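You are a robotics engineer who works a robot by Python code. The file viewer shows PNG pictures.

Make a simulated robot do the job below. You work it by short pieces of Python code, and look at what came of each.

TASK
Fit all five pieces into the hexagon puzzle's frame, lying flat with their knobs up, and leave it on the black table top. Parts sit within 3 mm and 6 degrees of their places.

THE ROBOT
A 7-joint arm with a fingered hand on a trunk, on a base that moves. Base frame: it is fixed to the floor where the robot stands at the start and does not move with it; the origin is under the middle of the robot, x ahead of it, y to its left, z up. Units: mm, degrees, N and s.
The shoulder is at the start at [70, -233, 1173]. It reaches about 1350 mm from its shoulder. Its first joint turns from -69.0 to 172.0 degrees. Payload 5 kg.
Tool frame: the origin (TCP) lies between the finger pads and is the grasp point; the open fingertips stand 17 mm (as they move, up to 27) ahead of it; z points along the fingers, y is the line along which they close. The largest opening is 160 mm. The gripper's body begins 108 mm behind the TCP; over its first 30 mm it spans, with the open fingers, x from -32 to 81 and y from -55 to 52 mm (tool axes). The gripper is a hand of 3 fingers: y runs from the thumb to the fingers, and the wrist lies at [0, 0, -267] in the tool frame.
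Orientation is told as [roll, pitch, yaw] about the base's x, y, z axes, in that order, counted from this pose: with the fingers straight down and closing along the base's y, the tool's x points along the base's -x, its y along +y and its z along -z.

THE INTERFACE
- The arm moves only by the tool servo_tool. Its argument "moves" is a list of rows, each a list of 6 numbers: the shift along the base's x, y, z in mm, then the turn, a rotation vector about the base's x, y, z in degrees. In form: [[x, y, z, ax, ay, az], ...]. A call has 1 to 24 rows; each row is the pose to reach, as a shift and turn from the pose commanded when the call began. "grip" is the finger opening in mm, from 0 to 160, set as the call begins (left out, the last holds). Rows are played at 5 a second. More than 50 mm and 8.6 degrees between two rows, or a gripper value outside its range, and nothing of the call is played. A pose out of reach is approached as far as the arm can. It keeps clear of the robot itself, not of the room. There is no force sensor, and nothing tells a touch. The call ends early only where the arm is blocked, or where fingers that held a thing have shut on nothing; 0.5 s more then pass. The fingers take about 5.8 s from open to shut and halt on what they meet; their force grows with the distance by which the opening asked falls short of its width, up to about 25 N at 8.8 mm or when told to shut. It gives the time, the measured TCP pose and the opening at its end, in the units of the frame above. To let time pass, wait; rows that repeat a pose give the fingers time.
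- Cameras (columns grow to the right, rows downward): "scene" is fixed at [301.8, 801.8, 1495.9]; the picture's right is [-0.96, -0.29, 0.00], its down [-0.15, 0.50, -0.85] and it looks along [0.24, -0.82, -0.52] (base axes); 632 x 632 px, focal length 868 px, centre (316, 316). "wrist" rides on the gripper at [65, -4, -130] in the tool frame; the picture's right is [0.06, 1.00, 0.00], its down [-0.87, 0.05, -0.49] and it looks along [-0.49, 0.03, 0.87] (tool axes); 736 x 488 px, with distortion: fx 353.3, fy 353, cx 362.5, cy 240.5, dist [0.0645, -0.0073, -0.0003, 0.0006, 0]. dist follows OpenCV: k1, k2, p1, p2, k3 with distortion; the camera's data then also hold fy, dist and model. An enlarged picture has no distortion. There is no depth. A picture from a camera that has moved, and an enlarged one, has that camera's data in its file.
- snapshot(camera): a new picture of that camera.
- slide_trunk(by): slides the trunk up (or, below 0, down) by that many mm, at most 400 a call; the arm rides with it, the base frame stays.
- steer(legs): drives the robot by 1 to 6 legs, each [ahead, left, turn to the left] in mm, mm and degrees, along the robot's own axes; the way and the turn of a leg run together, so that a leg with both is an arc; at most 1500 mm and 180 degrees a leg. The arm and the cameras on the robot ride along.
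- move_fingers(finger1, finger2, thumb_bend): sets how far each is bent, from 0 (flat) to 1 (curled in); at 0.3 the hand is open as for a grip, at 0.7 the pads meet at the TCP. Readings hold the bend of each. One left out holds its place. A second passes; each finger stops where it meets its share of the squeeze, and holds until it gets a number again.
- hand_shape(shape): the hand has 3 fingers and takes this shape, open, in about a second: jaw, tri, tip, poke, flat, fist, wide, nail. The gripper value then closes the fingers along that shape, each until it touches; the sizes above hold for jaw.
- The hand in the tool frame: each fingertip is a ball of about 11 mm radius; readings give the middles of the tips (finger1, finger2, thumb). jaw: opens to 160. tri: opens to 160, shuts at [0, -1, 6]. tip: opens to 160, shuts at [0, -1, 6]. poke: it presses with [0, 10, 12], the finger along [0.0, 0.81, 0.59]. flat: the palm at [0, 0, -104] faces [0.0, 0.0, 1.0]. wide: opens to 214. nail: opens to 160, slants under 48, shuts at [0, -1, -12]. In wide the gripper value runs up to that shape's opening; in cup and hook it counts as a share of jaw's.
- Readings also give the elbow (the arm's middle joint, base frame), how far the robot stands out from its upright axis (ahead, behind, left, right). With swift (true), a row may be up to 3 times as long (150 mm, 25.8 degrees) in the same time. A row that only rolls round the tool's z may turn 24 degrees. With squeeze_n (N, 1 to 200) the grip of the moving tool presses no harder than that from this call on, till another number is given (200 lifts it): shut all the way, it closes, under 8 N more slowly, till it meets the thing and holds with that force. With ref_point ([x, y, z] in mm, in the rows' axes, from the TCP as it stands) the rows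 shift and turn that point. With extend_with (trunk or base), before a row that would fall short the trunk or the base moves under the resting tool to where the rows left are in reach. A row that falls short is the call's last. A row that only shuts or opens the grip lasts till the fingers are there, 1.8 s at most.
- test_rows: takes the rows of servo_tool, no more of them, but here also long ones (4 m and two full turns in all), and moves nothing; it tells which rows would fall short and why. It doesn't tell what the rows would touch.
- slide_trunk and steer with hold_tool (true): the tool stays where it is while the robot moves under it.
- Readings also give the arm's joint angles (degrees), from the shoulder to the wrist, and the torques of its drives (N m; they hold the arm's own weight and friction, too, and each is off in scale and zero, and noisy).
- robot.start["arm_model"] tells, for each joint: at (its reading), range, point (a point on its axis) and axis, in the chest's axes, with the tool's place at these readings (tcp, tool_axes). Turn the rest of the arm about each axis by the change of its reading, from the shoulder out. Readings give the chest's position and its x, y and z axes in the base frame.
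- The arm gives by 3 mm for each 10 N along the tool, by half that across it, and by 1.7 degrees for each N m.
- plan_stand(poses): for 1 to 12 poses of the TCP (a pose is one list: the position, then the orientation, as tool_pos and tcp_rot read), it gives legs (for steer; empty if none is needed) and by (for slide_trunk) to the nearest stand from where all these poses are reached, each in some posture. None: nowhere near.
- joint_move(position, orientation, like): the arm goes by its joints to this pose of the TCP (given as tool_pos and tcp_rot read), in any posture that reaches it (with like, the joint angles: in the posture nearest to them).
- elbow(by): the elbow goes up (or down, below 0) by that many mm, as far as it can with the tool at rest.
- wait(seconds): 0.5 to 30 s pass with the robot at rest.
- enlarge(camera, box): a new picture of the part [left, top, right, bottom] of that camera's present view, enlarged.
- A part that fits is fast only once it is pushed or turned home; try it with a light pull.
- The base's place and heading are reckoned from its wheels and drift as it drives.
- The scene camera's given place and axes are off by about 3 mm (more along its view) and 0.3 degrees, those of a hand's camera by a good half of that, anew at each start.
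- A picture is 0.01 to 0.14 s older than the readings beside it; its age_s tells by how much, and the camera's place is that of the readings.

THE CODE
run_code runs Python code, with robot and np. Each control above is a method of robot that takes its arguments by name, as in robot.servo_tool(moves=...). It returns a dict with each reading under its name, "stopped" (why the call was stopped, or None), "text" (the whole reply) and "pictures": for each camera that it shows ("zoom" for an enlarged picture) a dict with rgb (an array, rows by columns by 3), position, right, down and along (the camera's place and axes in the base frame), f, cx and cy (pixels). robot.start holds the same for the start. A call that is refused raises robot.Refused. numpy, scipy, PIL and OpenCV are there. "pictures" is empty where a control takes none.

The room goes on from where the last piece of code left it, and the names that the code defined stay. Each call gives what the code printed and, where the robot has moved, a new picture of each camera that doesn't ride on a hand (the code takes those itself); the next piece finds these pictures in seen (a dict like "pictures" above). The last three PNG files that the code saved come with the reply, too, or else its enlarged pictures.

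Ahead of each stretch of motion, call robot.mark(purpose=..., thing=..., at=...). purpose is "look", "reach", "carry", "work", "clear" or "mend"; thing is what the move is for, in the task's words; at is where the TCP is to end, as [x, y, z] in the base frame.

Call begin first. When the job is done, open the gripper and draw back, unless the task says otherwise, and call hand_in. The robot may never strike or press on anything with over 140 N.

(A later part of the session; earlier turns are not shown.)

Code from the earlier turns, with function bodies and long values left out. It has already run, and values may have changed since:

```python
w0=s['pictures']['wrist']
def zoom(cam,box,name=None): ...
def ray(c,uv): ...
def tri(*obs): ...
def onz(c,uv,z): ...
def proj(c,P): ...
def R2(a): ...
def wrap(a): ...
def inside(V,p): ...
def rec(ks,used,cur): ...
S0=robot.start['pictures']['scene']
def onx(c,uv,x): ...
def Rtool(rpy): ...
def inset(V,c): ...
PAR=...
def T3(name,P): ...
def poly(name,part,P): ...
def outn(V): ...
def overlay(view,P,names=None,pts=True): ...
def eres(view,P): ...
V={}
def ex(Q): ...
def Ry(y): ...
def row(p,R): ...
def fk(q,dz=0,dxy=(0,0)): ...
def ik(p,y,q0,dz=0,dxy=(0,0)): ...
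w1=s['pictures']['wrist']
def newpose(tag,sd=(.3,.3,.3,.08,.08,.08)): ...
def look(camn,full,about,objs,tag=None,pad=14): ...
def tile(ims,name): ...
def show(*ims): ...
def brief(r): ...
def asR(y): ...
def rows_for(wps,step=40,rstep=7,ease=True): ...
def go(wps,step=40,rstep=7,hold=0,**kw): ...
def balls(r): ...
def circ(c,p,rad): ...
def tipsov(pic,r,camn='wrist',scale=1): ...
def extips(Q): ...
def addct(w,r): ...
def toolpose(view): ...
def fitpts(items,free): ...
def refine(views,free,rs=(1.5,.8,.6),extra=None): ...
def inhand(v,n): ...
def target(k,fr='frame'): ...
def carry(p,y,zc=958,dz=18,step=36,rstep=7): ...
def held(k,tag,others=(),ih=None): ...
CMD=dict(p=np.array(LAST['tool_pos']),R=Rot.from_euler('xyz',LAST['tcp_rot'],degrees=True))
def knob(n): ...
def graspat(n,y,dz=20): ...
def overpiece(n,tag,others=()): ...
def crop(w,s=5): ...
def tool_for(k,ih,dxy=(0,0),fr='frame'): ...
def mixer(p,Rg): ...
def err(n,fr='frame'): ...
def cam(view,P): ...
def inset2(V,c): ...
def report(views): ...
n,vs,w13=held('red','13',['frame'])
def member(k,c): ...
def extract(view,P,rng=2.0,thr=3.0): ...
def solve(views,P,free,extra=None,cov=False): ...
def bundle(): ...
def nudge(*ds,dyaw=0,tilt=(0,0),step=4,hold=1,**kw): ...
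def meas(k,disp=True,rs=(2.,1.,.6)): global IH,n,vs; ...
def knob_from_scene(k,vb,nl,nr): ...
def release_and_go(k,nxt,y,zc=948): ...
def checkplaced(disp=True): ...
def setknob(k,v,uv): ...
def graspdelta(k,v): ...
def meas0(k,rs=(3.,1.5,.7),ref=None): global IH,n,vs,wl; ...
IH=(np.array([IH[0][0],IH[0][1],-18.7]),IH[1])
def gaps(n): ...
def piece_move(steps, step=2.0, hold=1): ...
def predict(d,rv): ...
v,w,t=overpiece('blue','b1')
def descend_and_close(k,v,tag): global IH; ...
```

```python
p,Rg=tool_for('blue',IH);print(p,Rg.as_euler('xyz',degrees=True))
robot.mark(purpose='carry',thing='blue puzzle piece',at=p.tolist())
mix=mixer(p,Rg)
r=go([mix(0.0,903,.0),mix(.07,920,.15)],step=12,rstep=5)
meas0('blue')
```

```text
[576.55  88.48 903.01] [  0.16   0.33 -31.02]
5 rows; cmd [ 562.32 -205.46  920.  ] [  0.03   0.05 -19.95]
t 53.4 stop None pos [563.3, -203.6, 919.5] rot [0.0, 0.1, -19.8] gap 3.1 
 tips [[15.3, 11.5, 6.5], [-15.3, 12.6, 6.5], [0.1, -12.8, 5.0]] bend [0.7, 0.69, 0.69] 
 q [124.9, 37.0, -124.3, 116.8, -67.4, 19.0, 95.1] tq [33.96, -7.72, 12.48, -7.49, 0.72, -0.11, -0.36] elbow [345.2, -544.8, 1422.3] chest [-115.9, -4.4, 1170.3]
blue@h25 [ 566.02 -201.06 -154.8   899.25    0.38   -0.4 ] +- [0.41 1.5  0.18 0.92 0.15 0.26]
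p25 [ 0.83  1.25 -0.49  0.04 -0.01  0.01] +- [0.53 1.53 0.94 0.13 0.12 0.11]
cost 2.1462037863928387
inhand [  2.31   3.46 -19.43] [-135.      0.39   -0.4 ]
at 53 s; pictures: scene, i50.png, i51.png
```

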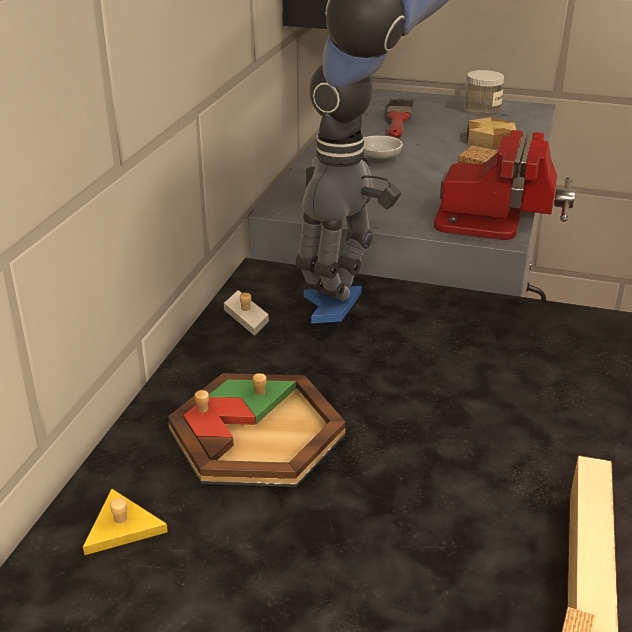

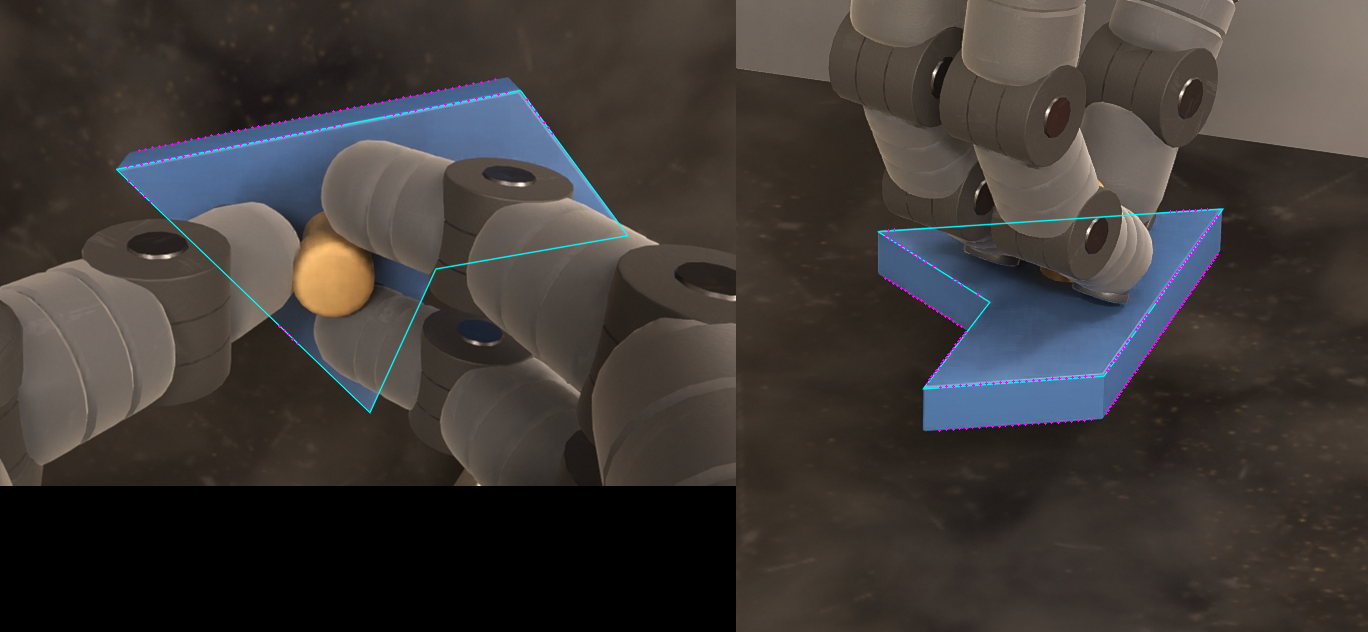

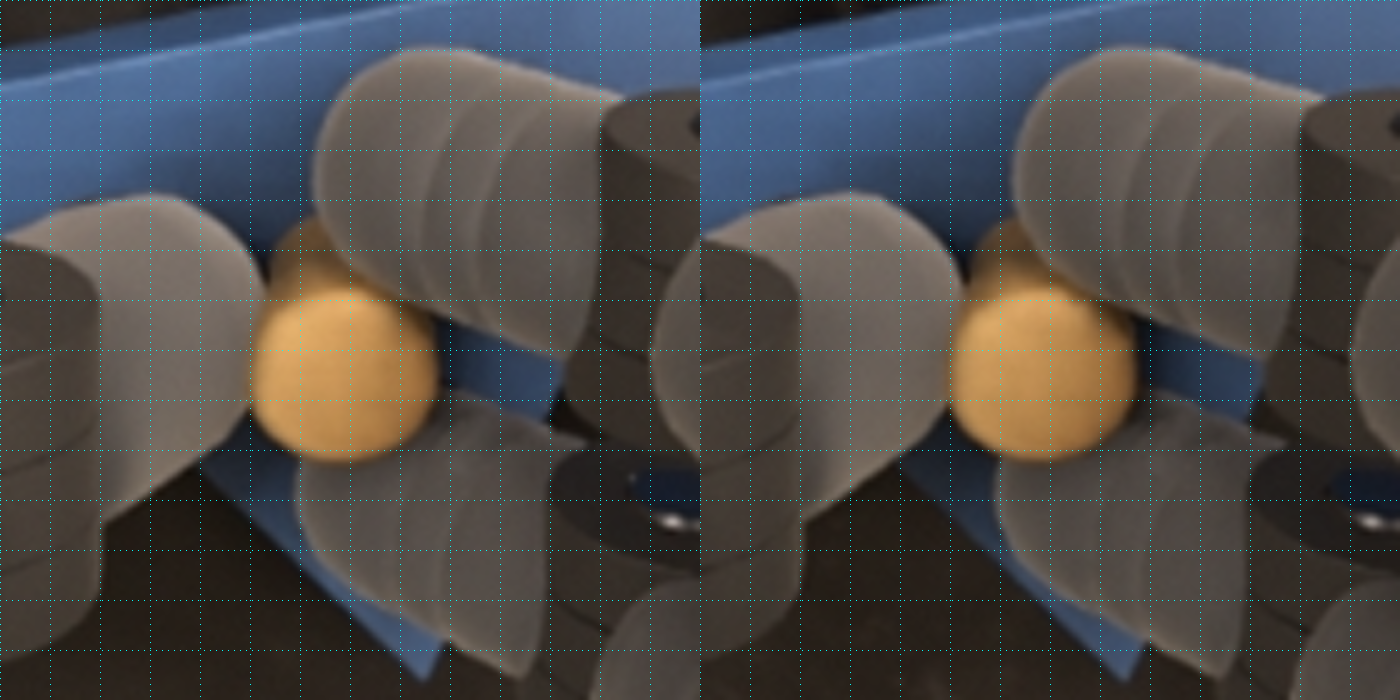

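```python
BIAS=np.array([-0.7,1.9,-0.6])
p,Rg=tool_for('blue',IH,dxy=(-1.5,-0.7));p=p-BIAS
mix=mixer(p,Rg)
r=go([mix(.3,946,.4),mix(.93,946,1),mix(1,932),mix(1,p[2]+14.3)],step=22,rstep=7,hold=2)
e=meas('blue');predict([0,0,0],[0,0,0]);show(overlay(vs[2],PAR))
```

```text
17 rows; cmd [575.86  85.94 918.14] [ -0.39   0.4  -30.97]
t 57.2 stop None pos [576.3, 88.1, 917.7] rot [0.0, 0.5, -31.1] gap 3.1 
 tips [[15.3, 11.5, 6.5], [-15.3, 12.6, 6.5], [0.1, -12.8, 5.0]] bend [0.7, 0.69, 0.69] 
 q [117.9, 10.5, -113.7, 103.4, -65.8, 22.7, 123.0] tq [38.1, 6.25, 12.4, -6.68, 0.58, 0.07, -0.42] elbow [451.5, -303.5, 1419.6] chest [-116.2, -2.3, 1173.2]
blue@h26 [ 579.83   90.39 -166.31  898.49    0.38   -0.29] +- [0.09 0.14 0.17 0.14 0.18 0.33]
p26 [ 0.67  1.03 -0.08  0.32  0.08 -0.11] +- [0.3  0.49 0.23 0.15 0.09 0.09]
frame [585.87  68.65  13.96] +- [0.07 0.07 0.09]
red@in [ 651.62   70.22 -105.88] +- [0.17 0.14 0.17]
green@in [597.52  22.09  74.21] +- [0.13 0.17 0.16]
cost 19.731693153555256
inhand [  2.43   3.5  -19.55] [-135.12    0.21   -0.76]
tool-cmd [ 0.25  2.52 -0.08]
ERR red@in [ 0.7  -0.36  0.16]
ERR green@in [0.95 0.03 0.25]
ERR blue@h26 xyz [-0.42  0.12 14.72] yaw -0.27 tilt [ 0.38 -0.29]
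ERR blue@pred xyz [-0.42  0.12 14.72] yaw -0.27 tilt [ 0.38 -0.29]
  edge 0 dir -76 red@in [1.72 2.02]
  edge 2 dir 104 wall [0.64 0.83]
  edge 3 dir -16 tri [1.16 1.35]
  edge 4 dir 44 red@in [1.26 1.55]
  corner gaps [1.55, 36.85, 0.64, 0.83, 1.8]
  corner heights [14.88 14.34 14.99 15.25 14.93]
at 57 s; pictures: scene, i52.png, i53.png
```

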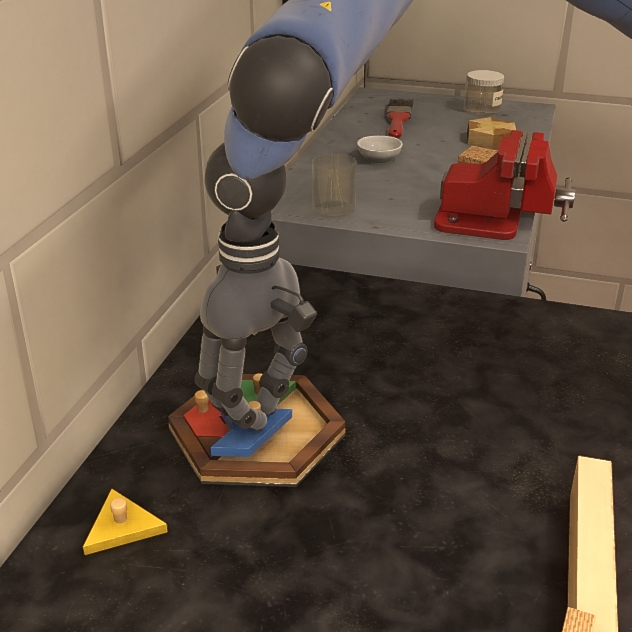

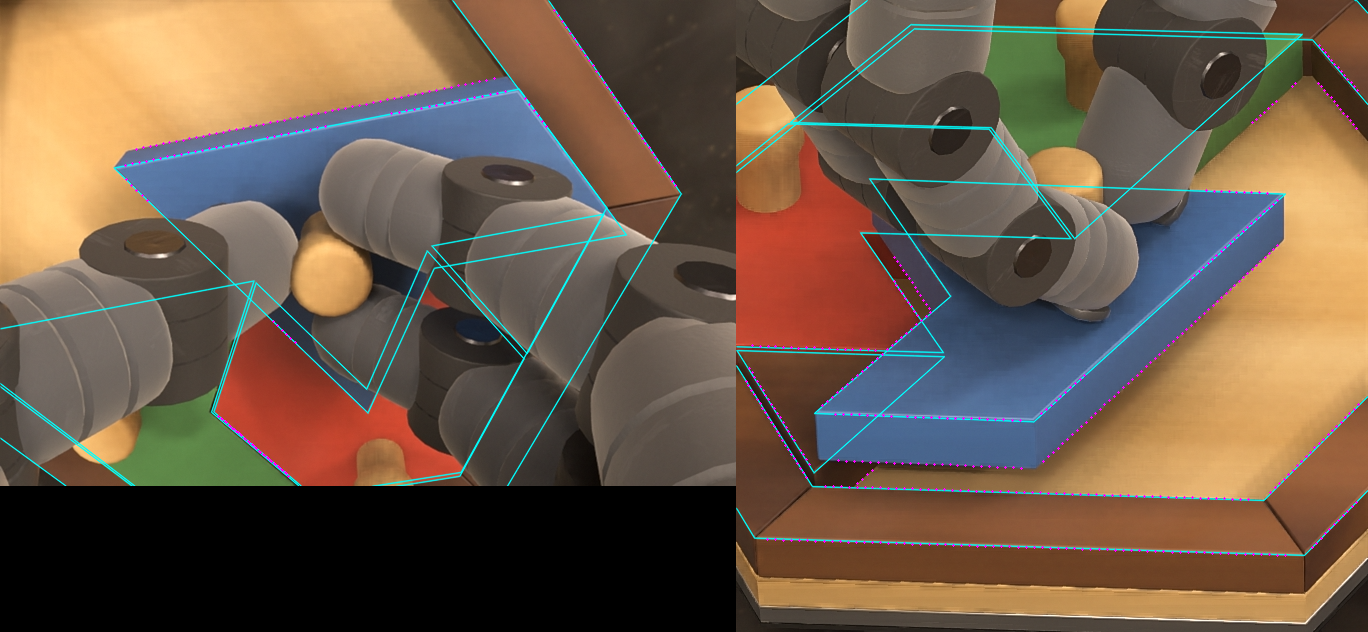

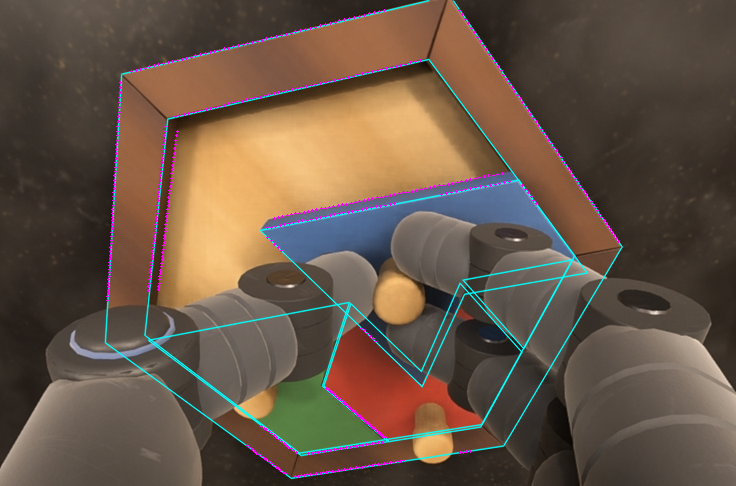

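```python
nudge((-0.4,-0.55,-1.5),(-0.4,-0.55,-7.5),dyaw=0.2,step=2.5)
e=meas('blue');predict([0,0,0],[0,0,0])
```

```text
5 rows; cmd [575.46  85.39 910.64] [ -0.39   0.4  -30.77]
t 58.2 stop None pos [577.5, 87.7, 910.9] rot [-0.4, 0.2, -30.6] gap 3.1 
 tips [[15.3, 11.5, 6.5], [-15.3, 12.6, 6.5], [0.1, -12.8, 5.0]] bend [0.7, 0.69, 0.69] 
 q [117.5, 10.2, -114.1, 103.4, -65.8, 22.2, 122.6] tq [37.5, 5.34, 12.59, -6.82, 0.56, 0.01, -0.44] elbow [450.6, -301.0, 1416.7] chest [-116.2, -2.4, 1173.2]
blue@h27 [ 579.76   89.31 -165.85  891.46   -0.08   -0.32] +- [0.12 0.15 0.19 0.17 0.23 0.36]
p27 [-0.35  0.49  0.02  0.31  0.06 -0.06] +- [0.28 0.46 0.23 0.14 0.08 0.09]
frame [585.84  68.59  13.92] +- [0.07 0.08 0.09]
red@in [ 651.74   70.28 -105.72] +- [0.18 0.16 0.22]
green@in [597.37  21.8   74.4 ] +- [0.18 0.17 0.28]
cost 28.426836025902354
inhand [  2.35   3.4  -19.36] [-135.12    0.29   -0.74]
tool-cmd [0.7  2.19 0.21]
ERR red@in [ 0.85 -0.18  0.36]
ERR green@in [ 0.86 -0.19  0.48]
ERR blue@h27 xyz [-0.47 -0.9   7.69] yaw 0.24 tilt [-0.08 -0.32]
ERR blue@pred xyz [-0.47 -0.9   7.69] yaw 0.24 tilt [-0.08 -0.32]
  edge 0 dir -76 red@in [0.97 1.05]
  edge 2 dir 104 wall [1.71 1.54]
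  edge 3 dir -16 tri [1.46 1.3 ]
  edge 4 dir 44 red@in [2.07 2.16]
  corner gaps [0.97, 37.03, 1.71, 1.46, 2.52]
  corner heights [7.97 7.55 7.56 7.77 7.76]
at 58 s; pictures: scene, i54.png
```

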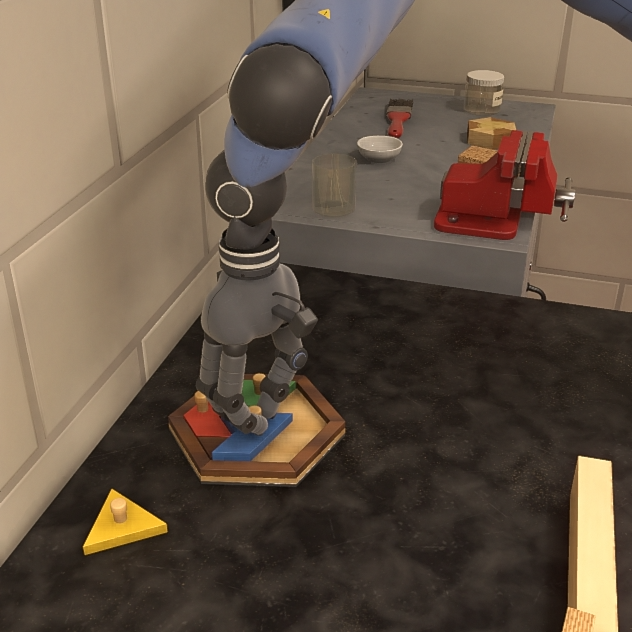

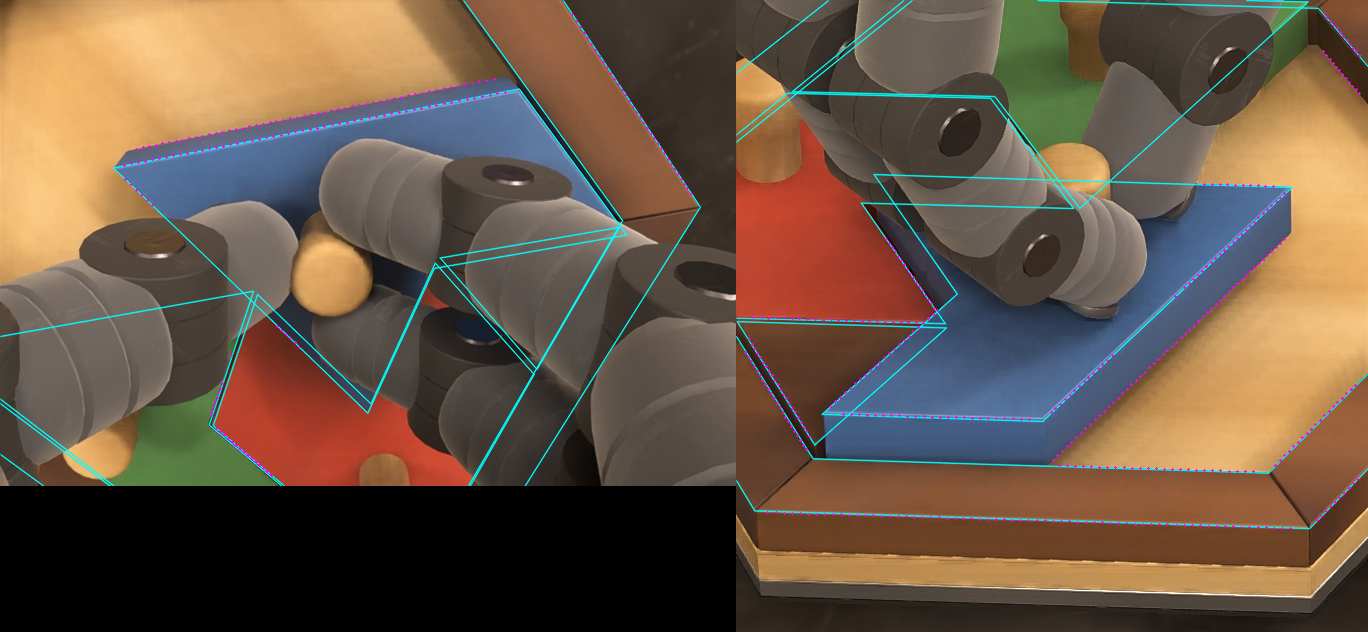

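```python
nudge((1.25,1.45,-7.6),dyaw=-0.15,step=3)
e=meas('blue');predict([0,0,0],[0,0,0])
```

```text
5 rows; cmd [576.71  86.84 903.04] [ -0.39   0.4  -30.92]
t 59.3 stop None pos [577.8, 90.3, 903.7] rot [-0.4, 0.1, -31.1] gap 3.0 
 tips [[15.3, 11.5, 6.5], [-15.3, 12.6, 6.5], [0.1, -12.8, 5.0]] bend [0.7, 0.69, 0.69] 
 q [116.8, 10.0, -114.1, 103.2, -65.7, 21.6, 123.1] tq [38.29, 4.23, 12.75, -5.71, 1.25, 0.02, -0.35] elbow [453.9, -296.1, 1411.9] chest [-116.2, -2.5, 1173.2]
blue@h28 [ 580.27   90.84 -166.47  883.72   -0.12    0.03] +- [0.11 0.14 0.2  0.15 0.23 0.35]
p28 [-0.28 -0.51 -0.22  0.18  0.07 -0.13] +- [0.27 0.41 0.22 0.13 0.08 0.1 ]
frame [585.83  68.67  13.94] +- [0.08 0.09 0.1 ]
red@in [ 652.51   70.62 -105.62] +- [0.16 0.17 0.21]
green@in [597.44  21.8   74.44] +- [0.16 0.14 0.18]
cost 25.80277771814813
inhand [  2.45   3.22 -19.13] [-135.22    0.11   -0.48]
tool-cmd [-0.04  2.51 -0.15]
ERR red@in [1.63 0.04 0.44]
ERR green@in [ 0.93 -0.28  0.5 ]
ERR blue@h28 xyz [ 0.05  0.54 -0.05] yaw -0.41 tilt [-0.12  0.03]
ERR blue@pred xyz [ 0.05  0.54 -0.05] yaw -0.41 tilt [-0.12  0.03]
  edge 0 dir -76 red@in [1.79 2.37]
  edge 2 dir 104 wall [0.43 0.72]
  edge 3 dir -16 tri [0.7  0.99]
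  edge 4 dir 44 red@in [1.38 1.96]
  corner gaps [1.79, 37.05, 0.43, 0.72, 1.27]
  corner heights [-0.05  0.04 -0.14 -0.18 -0.09]
at 59 s; pictures: scene, i55.png
```

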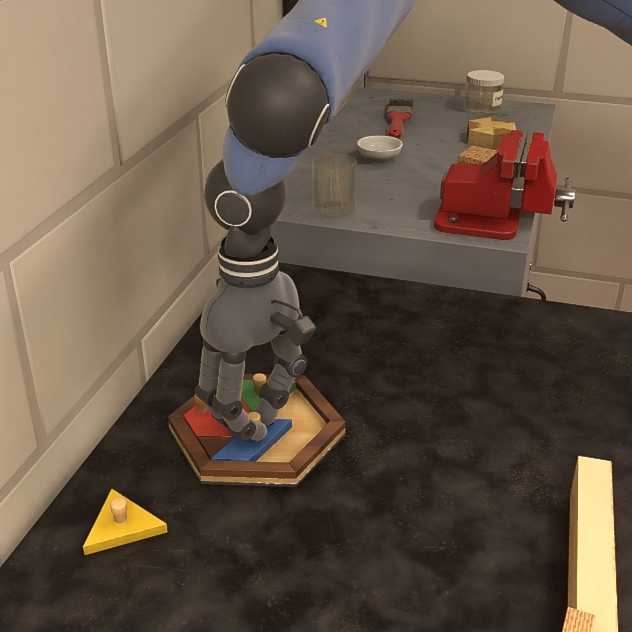

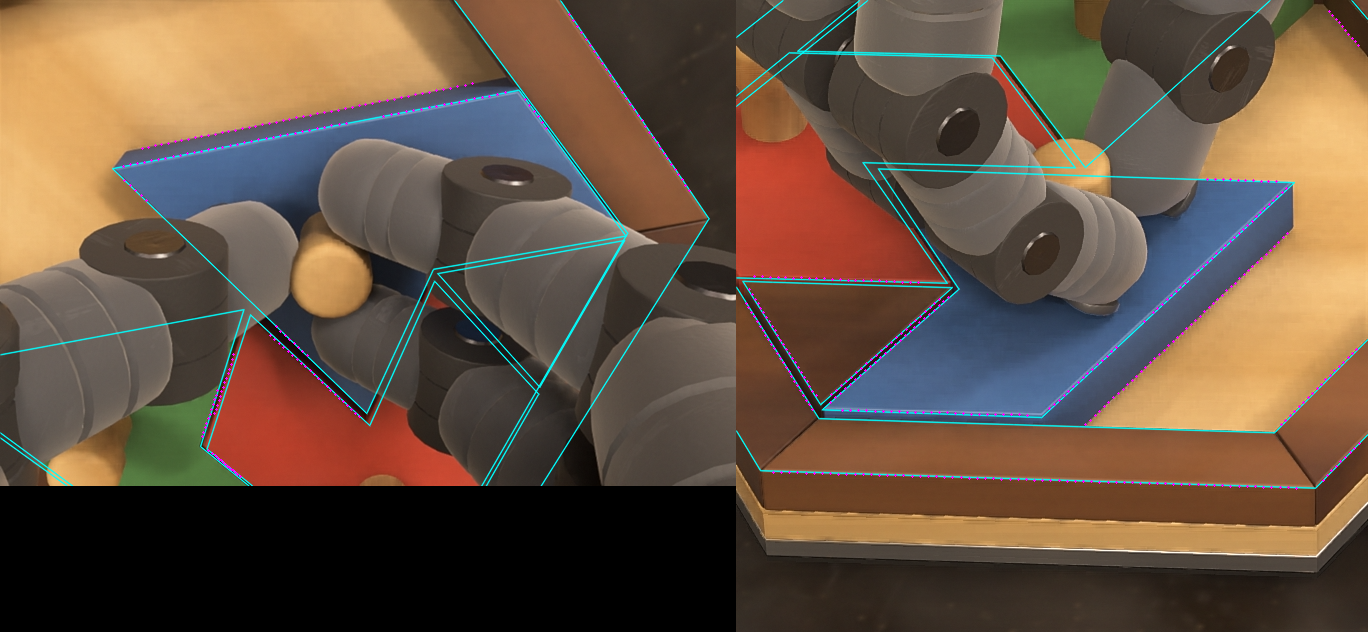

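```python
PAR['red@in']=np.array([651.6,70.3,-105.8])
nudge((0.9,0.15,0),dyaw=0.35,hold=1)
e=meas('blue',disp=False);predict([0,0,0],[0,0,0]);show(overlay(vs[1],PAR))
```

```text
2 rows; cmd [577.61  86.99 903.04] [ -0.39   0.4  -30.57]
t 60.0 stop None pos [578.6, 90.1, 903.6] rot [-0.4, 0.3, -30.6] gap 3.0 
 tips [[15.3, 11.5, 6.5], [-15.3, 12.6, 6.5], [0.1, -12.8, 5.0]] bend [0.7, 0.69, 0.69] 
 q [116.8, 10.0, -114.2, 103.0, -65.7, 21.7, 122.4] tq [38.87, 3.79, 12.0, -6.24, 0.67, -0.04, -0.46] elbow [453.9, -296.1, 1411.9] chest [-116.3, -2.4, 1173.2]
blue@h29 [ 581.11   90.92 -166.17  883.6    -0.14    0.09] +- [0.11 0.14 0.2  0.15 0.23 0.35]
p29 [-0.61  0.1  -0.05  0.17  0.08 -0.17] +- [0.28 0.39 0.22 0.12 0.08 0.11]
frame [585.86  68.64  13.88] +- [0.08 0.09 0.11]
red@in [ 652.58   70.6  -105.74] +- [0.17 0.16 0.19]
green@in [597.42  21.71  74.49] +- [0.16 0.15 0.19]
cost 31.077644524043798
inhand [  2.32   3.15 -19.4 ] [-135.41    0.03   -0.47]
tool-cmd [ 0.07  2.38 -0.01]
ERR red@in [1.67 0.12 0.38]
ERR green@in [ 0.93 -0.32  0.61]
ERR blue@h29 xyz [ 0.84  0.65 -0.17] yaw -0.05 tilt [-0.14  0.09]
ERR blue@pred xyz [ 0.84  0.65 -0.17] yaw -0.05 tilt [-0.14  0.09]
  edge 0 dir -76 red@in [1.86 2.16]
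  edge 2 dir 104 wall [0.52 0.55]
  edge 3 dir -16 tri [0.38 0.42]
  edge 4 dir 44 red@in [0.89 1.19]
  corner gaps [1.19, 36.68, 0.52, 0.4, 0.58]
  corner heights [-0.21 -0.04 -0.27 -0.36 -0.24]
at 60 s; pictures: scene, i56.png
```

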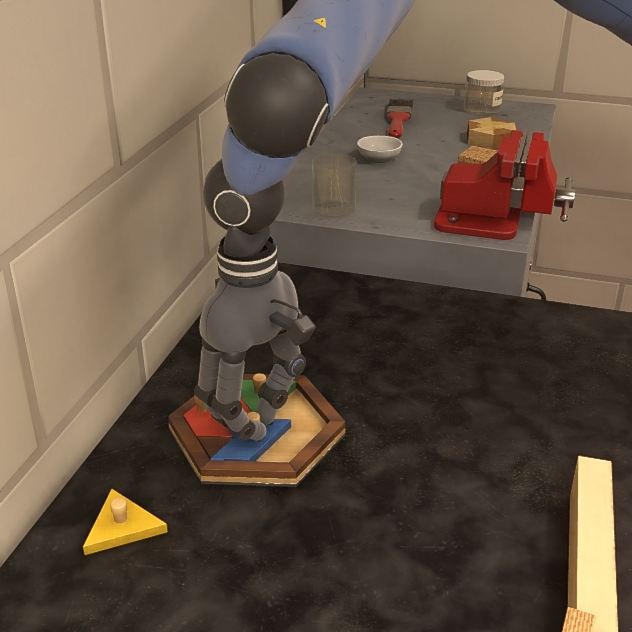

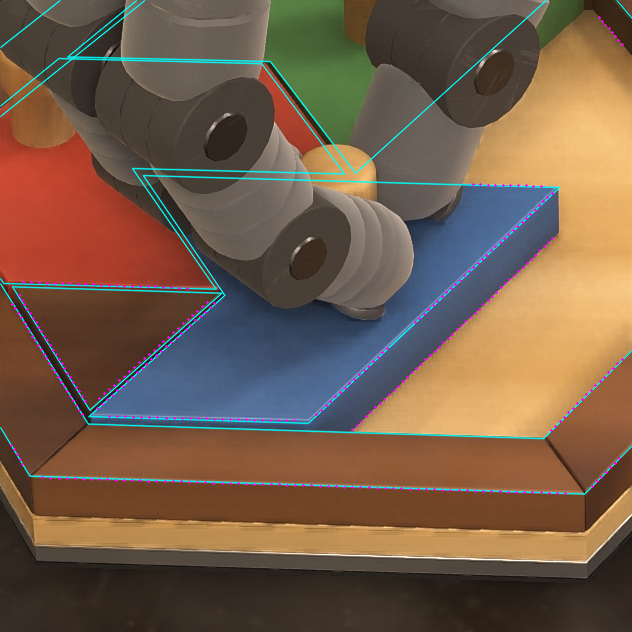

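```python
c0=cam(dict(c=w0,cam='wrist',pose='p0'),PAR);c1=cam(dict(c=w1,cam='wrist',pose='p1'),PAR);cs_=cam(dict(c=S0,cam='scene'),PAR)
print(tri((c0,(250,196)),(c1,(261,288))),tri((c0,(476,216)),(c1,(446,303))))
print(tri((c0,(250,196)),(c1,(261,288)),(cs_,(141,345))))
print(onz(c0,(368,177),860.4),onz(c0,(0,149),860.4))
for x in (755,770,785,800): print(x,onx(cs_,(141,345),x),onx(c0,(250,196),x),onx(c1,(261,288),x))
print(knob('white'),target('white'),knob('blue@in'),target('yellow'),knob('green@in'))
print(robot.test_rows(moves=[row(p,Ry(y)) for p,y in [((580,87,950),-30),((691,-177,950),48),((691,-177,891),48),((691,-177,950),48),((535,90,950),-19),((535,90,903),-19)]])['text'])
```

```text
(array([769.  , -20.61, 904.11]), [0.88, 0.88]) (array([771.25, 209.66, 914.54]), [4.78, 4.78])
(array([776.74, -24.52, 890.16]), [1.99, 2.53, 1.32])
[756.03 101.52 860.4 ] [ 753.36 -287.17  860.4 ]
755 [755.    12.68 916.2 ] [755.   -11.47 936.25] [755.   -14.33 921.7 ]
770 [770.   -13.37 896.96] [770.   -22.14 902.15] [770.   -20.17 902.54]
785 [785.   -39.42 877.73] [785.   -32.81 868.06] [785.   -26.02 883.39]
800 [800.   -65.47 858.49] [800.   -43.47 833.96] [800.   -31.86 864.24]
Traceback (most recent call last):
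  File "code56", line 7, in <module>
    print(knob('white'),target('white'),knob('blue@in'),target('yellow'),knob('green@in'))
                                        ~~~~^^^^^^^^^^^
  File "code26", line 4, in knob
    q=PAR[n];return q[:2]+R2(q[2])@KOFF[n.split('@')[0]]
      ~~~^^^
KeyError: 'blue@in'
at 60 s; pictures: none, as the robot has not moved
```

```python
t,Rt=toolpose(V['wg2'])
for uv in ((402,320),(394,320),(441,277)):
  for x in (-15,-45):
    o,d=ray(cs_,uv);o=Rt.T@(o-t);d=Rt.T@d;print(uv,o+d*(x-o[0])/d[0])
cw=cam(dict(c=w,cam='wrist'),PAR);t,Rt=toolpose(dict(c=w,cam='wrist'))
for uv in ((866-736,254),(811-736,270)):
    o,d=ray(cw,uv);o=Rt.T@(o-t);d=Rt.T@d;print(uv,[o+d*(x-o[0])/d[0] for x in (14,18)])
print(knob('white'),target('white'),knob(n),target('yellow'),knob('green@in'))
print(robot.test_rows(moves=[row(p,Ry(y)) for p,y in [((580,87,950),-30),((691,-177,950),45),((691,-177,891),45),((691,-177,950),45),((535,90,950),-22),((535,90,903),-22)]])['text'])
```

```text
(402, 320) [-15.   -57.3  -51.36]
(402, 320) [-45.   -43.98 -71.46]
(394, 320) [-15.   -68.05 -47.99]
(394, 320) [-45.   -54.34 -68.21]
(441, 277) [ -15.    -11.36 -124.45]
(441, 277) [ -45.      0.31 -141.92]
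(130, 254) [array([ 14.  , -57.34, -54.22]), array([ 18.  , -53.07, -60.2 ])]
(75, 270) [array([ 14.  , -64.95, -61.94]), array([ 18.  , -60.09, -67.32])]
[ 690.31 -175.61] (array([534.39,  91.95, 883.77]), np.float64(73.88094132897294)) [581.34  92.72] (array([551.09,  34.04, 883.77]), np.float64(133.880941328973)) [599.29  20.39]
every row is in reach
fingertips at the last pose, as now bent (base frame): [[526.0, 109.0, 896.0], [554.0, 97.0, 896.0], [531.0, 80.0, 897.0]]
at 60 s; pictures: scene
```

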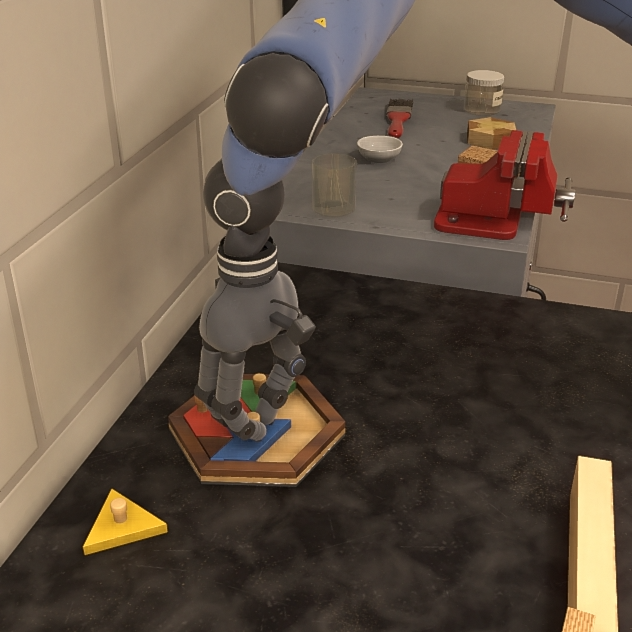

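```python
PAR['red@in']=np.array([651.6,70.3,-105.8]);PAR['green@in']=np.array([597.5,21.9,74.2])
g=release_and_go('blue','white',47)
v,w,t=overpiece('white','wh1');show(overlay(v,PAR),w['rgb'])
vv=checkplaced()
```

```text
14 rows; cmd [ 693.79 -179.    925.67] [ 0.  0. 47.]
t 64.2 stop None pos [693.8, -176.4, 924.8] rot [0.0, 0.1, 46.9] gap 20.1 
 tips [[15.1, 21.3, 5.8], [-14.7, 20.3, 5.8], [-0.2, -21.0, 5.1]] bend [0.65, 0.65, 0.65] 
 q [121.1, 27.6, -125.7, 96.8, -67.0, 24.6, 18.6] tq [39.89, -5.83, 12.28, -7.49, 0.56, 0.06, -0.23] elbow [395.8, -462.2, 1417.9] chest [-116.4, -3.9, 1171.1]
pwh1 [ 0.61 -0.46 -0.12 -0.03 -0.02 -0.01] +- [0.5  0.46 0.74 0.12 0.12 0.11]
cost 0.46311181948491603
tool by picture [ 694.14 -176.25  925.49] [ 0.12  0.11 46.79] cmd [ 693.79 -179.    925.67] knob in tool [ 2.06  3.12 53.83]
frame [585.9   68.64  13.93] +- [0.04 0.04 0.05]
red@in [ 651.7    70.32 -105.95] +- [0.06 0.07 0.11]
green@in [597.48  21.93  74.28] +- [0.05 0.08 0.11]
blue@in [ 581.14   90.82 -165.79] +- [0.05 0.06 0.07]
cost 62.43994065978076
ERR red@in [ 0.75 -0.21  0.11]
ERR green@in [ 0.9  -0.11  0.35]
ERR blue@in [0.85 0.56 0.28]
at 64 s; pictures: scene, i57.png, i58.png
```

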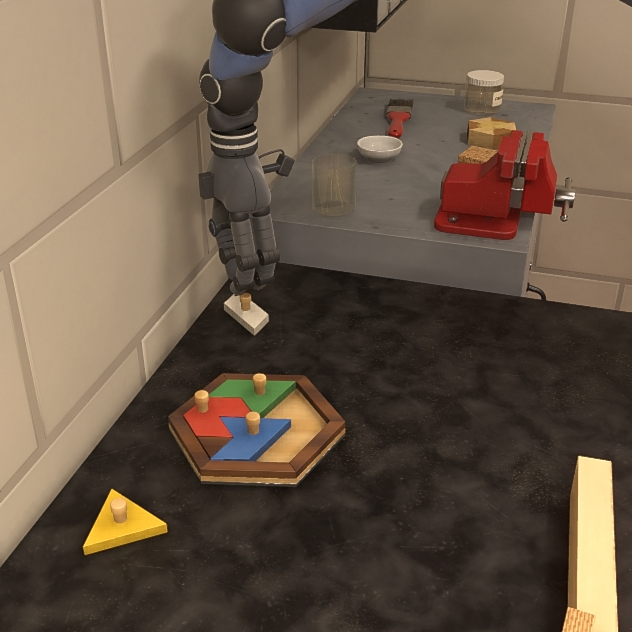

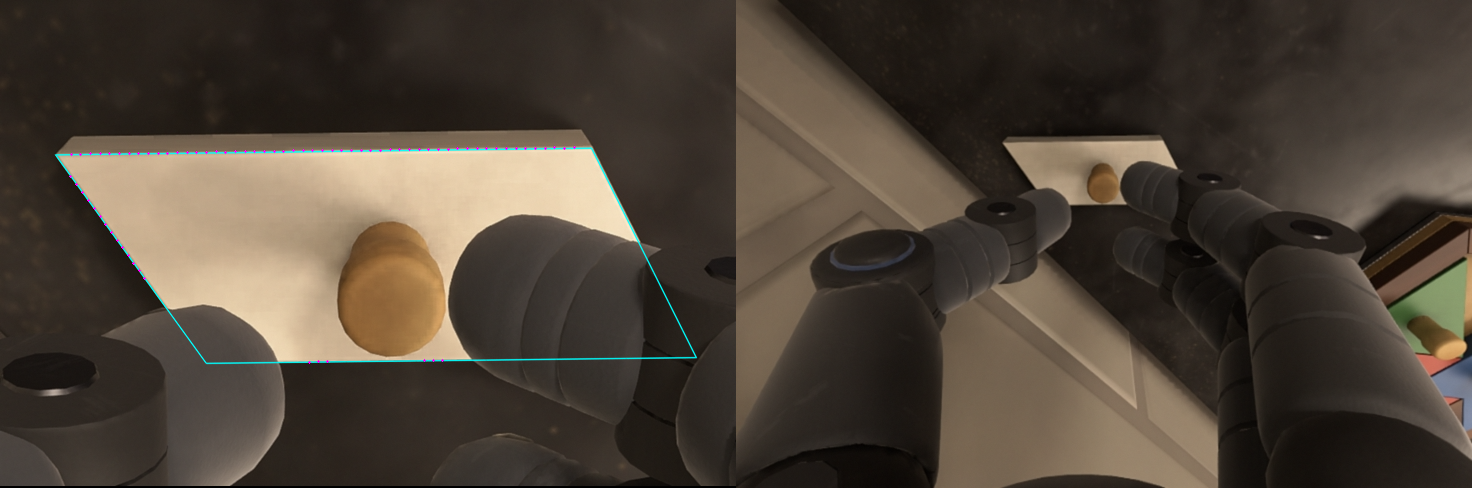

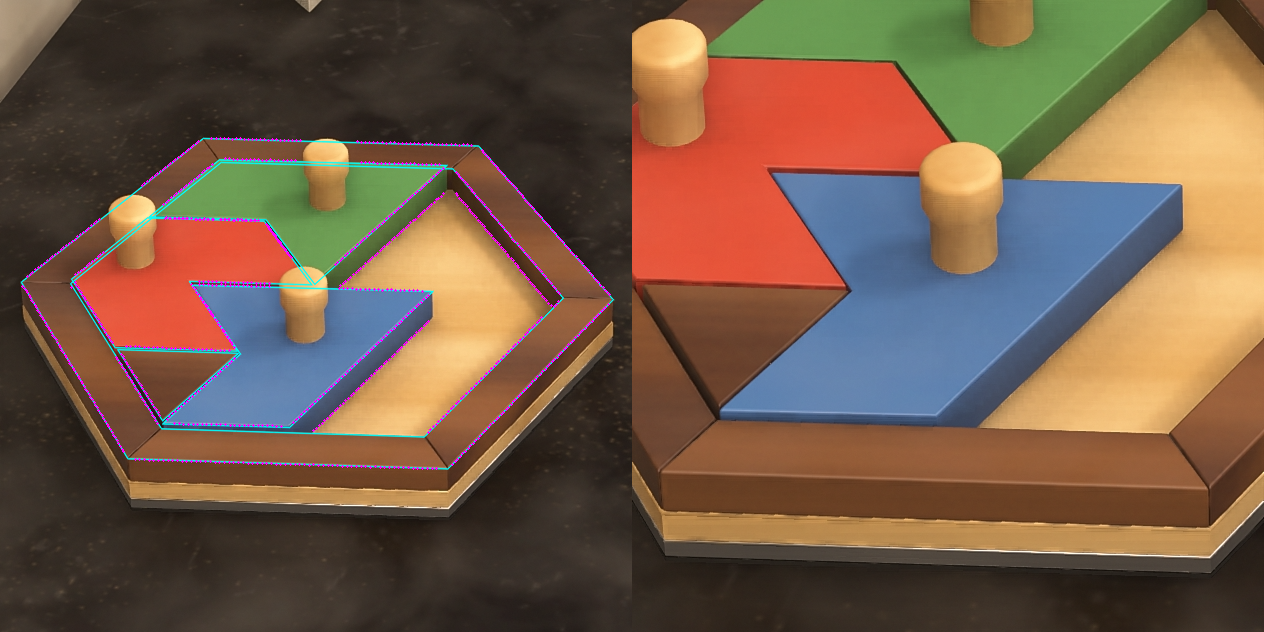

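```python
def member(k,c):
    r,g,b=c[...,0]+1,c[...,1]+1,c[...,2]+1
    return {'red':lambda:g/r<.46,'green':lambda:g>1.08*r,'blue':lambda:b>1.05*r,'yellow':lambda:(b/g<.47)&(g/r>.66),'white':lambda:(b/r>.58)&(g/r>.78)&(r>90)}[k]()
setknob('white',v,(391,299))
descend_and_close('white',v,'wh2')
```

```text
koff [ 1.26 -0.76] [ 2.53 -1.59]
delta [ -2.79  -1.34 -34.02]
5 rows; cmd [ 691.   -180.34  891.65] [ 0.  0. 47.]
t 65.3 stop None pos [691.1, -176.8, 891.7] rot [0.1, 0.3, 46.7] gap 20.1 
 tips [[15.1, 21.3, 5.8], [-14.7, 20.3, 5.8], [-0.2, -21.0, 5.1]] bend [0.65, 0.65, 0.65] 
 q [118.7, 28.1, -125.8, 97.5, -65.8, 22.0, 19.2] tq [40.41, -2.81, 12.92, -8.12, 0.63, -0.13, -0.42] elbow [404.6, -470.8, 1399.0] chest [-116.0, -4.3, 1171.1]
pwh2 [ 0.2  -0.33  0.09 -0.01 -0.   -0.04] +- [0.51 0.37 0.84 0.11 0.11 0.13]
cost 0.3891582083126799
tool by picture [ 691.38 -178.12  891.77] [-0.01  0.21 46.82] cmd [ 691.   -180.34  891.65] knob in tool [-1.91  3.83 20.09]
delta [-0.04  0.59 -0.29]
[  0.51   1.19 -20.09] [94.38  0.01 -0.21]
t 66.7 stop None pos [691.2, -177.0, 892.1] rot [0.1, 0.2, 46.7] gap 2.3 
 tips [[15.2, 10.5, 6.8], [-15.2, 10.8, 6.5], [0.6, -15.3, 5.5]] bend [0.7, 0.7, 0.69] 
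 q [118.8, 28.1, -125.8, 97.5, -65.8, 22.0, 19.2] tq [39.76, -4.66, 12.52, -6.97, 0.55, 0.03, -0.3] elbow [404.6, -470.8, 1399.0] chest [-116.1, -4.2, 1171.1]
white@h30 [ 690.75 -177.05  142.31  871.99   -0.12    0.26] +- [0.56 1.33 0.22 0.86 0.36 0.26]
p30 [-0.   -0.    0.02 -0.    0.   -0.01] +- [0.88 0.87 0.89 0.12 0.12 0.12]
cost 0.38460064482559425
inhand [  0.29   0.93 -20.24] [95.48  0.14  0.09]
at 67 s; pictures: scene, i59.png, i60.png
```

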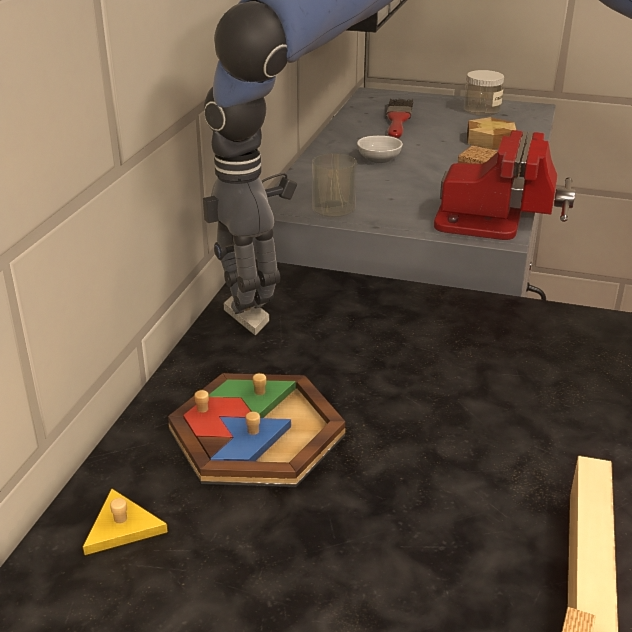

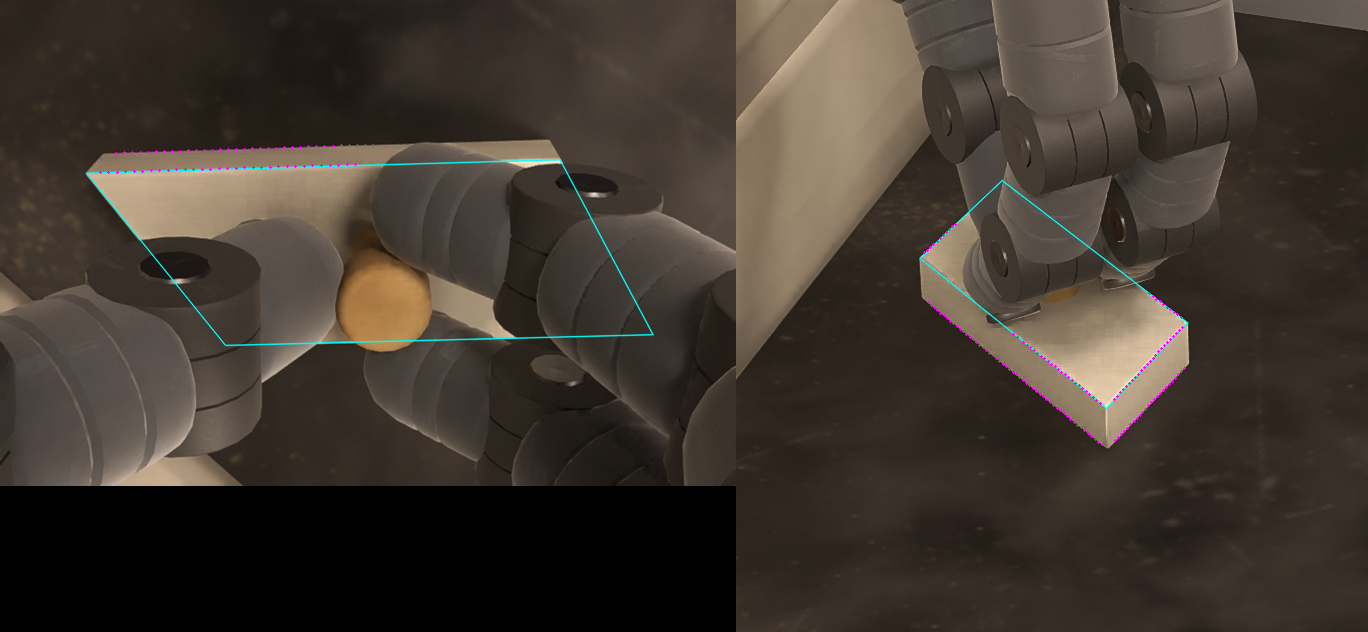

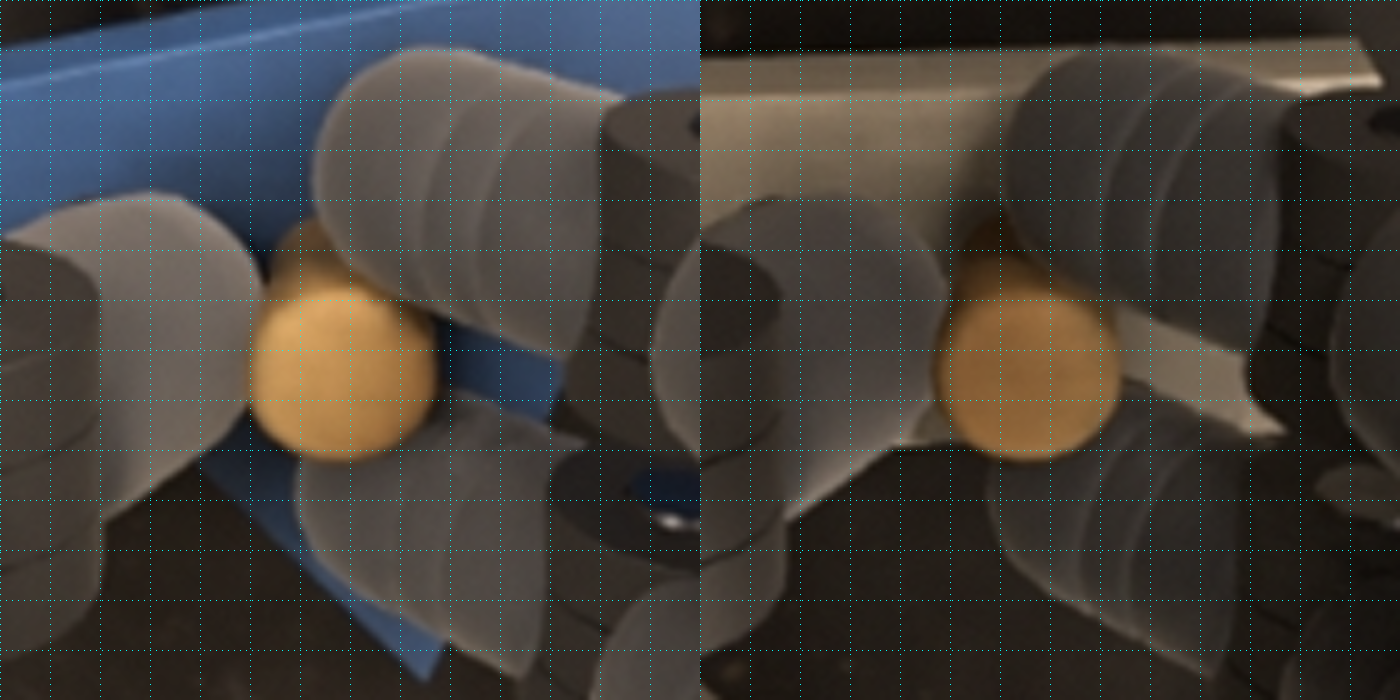

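```python
p,Rg=tool_for('white',IH);print(p,Rg.as_euler('xyz',degrees=True))
robot.mark(purpose='carry',thing='white puzzle piece',at=p.tolist())
mix=mixer(p,Rg)
r=go([mix(0.0,903,.0),mix(.07,920,.12)],step=12,rstep=5)
meas0('white')
```

```text
[533.79  91.2  904.01] [ -0.14  -0.09 -21.55]
5 rows; cmd [ 680.   -161.34  920.  ] [-0.02 -0.   38.77]
t 68.1 stop None pos [679.3, -160.9, 919.1] rot [0.1, 0.1, 38.8] gap 2.2 
 tips [[15.2, 10.5, 6.8], [-15.2, 10.8, 6.5], [-0.2, -13.9, 4.7]] bend [0.7, 0.7, 0.69] 
 q [120.2, 27.7, -123.8, 98.7, -67.6, 23.2, 28.8] tq [39.69, -5.35, 11.93, -8.93, 0.63, -0.04, -0.53] elbow [398.4, -464.5, 1410.1] chest [-116.2, -4.1, 1170.7]
white@h31 [ 679.29 -157.95  134.38  900.14    0.15   -0.12] +- [0.69 1.61 0.28 1.05 0.42 0.53]
p31 [ 0.08  0.08  0.05  0.   -0.    0.  ] +- [0.9  0.9  0.9  0.12 0.12 0.12]
cost 0.5295970755222124
inhand [ -0.18   1.77 -19.36] [95.53 -0.25 -0.2 ]
at 68 s; pictures: scene, i61.png, i62.png
```

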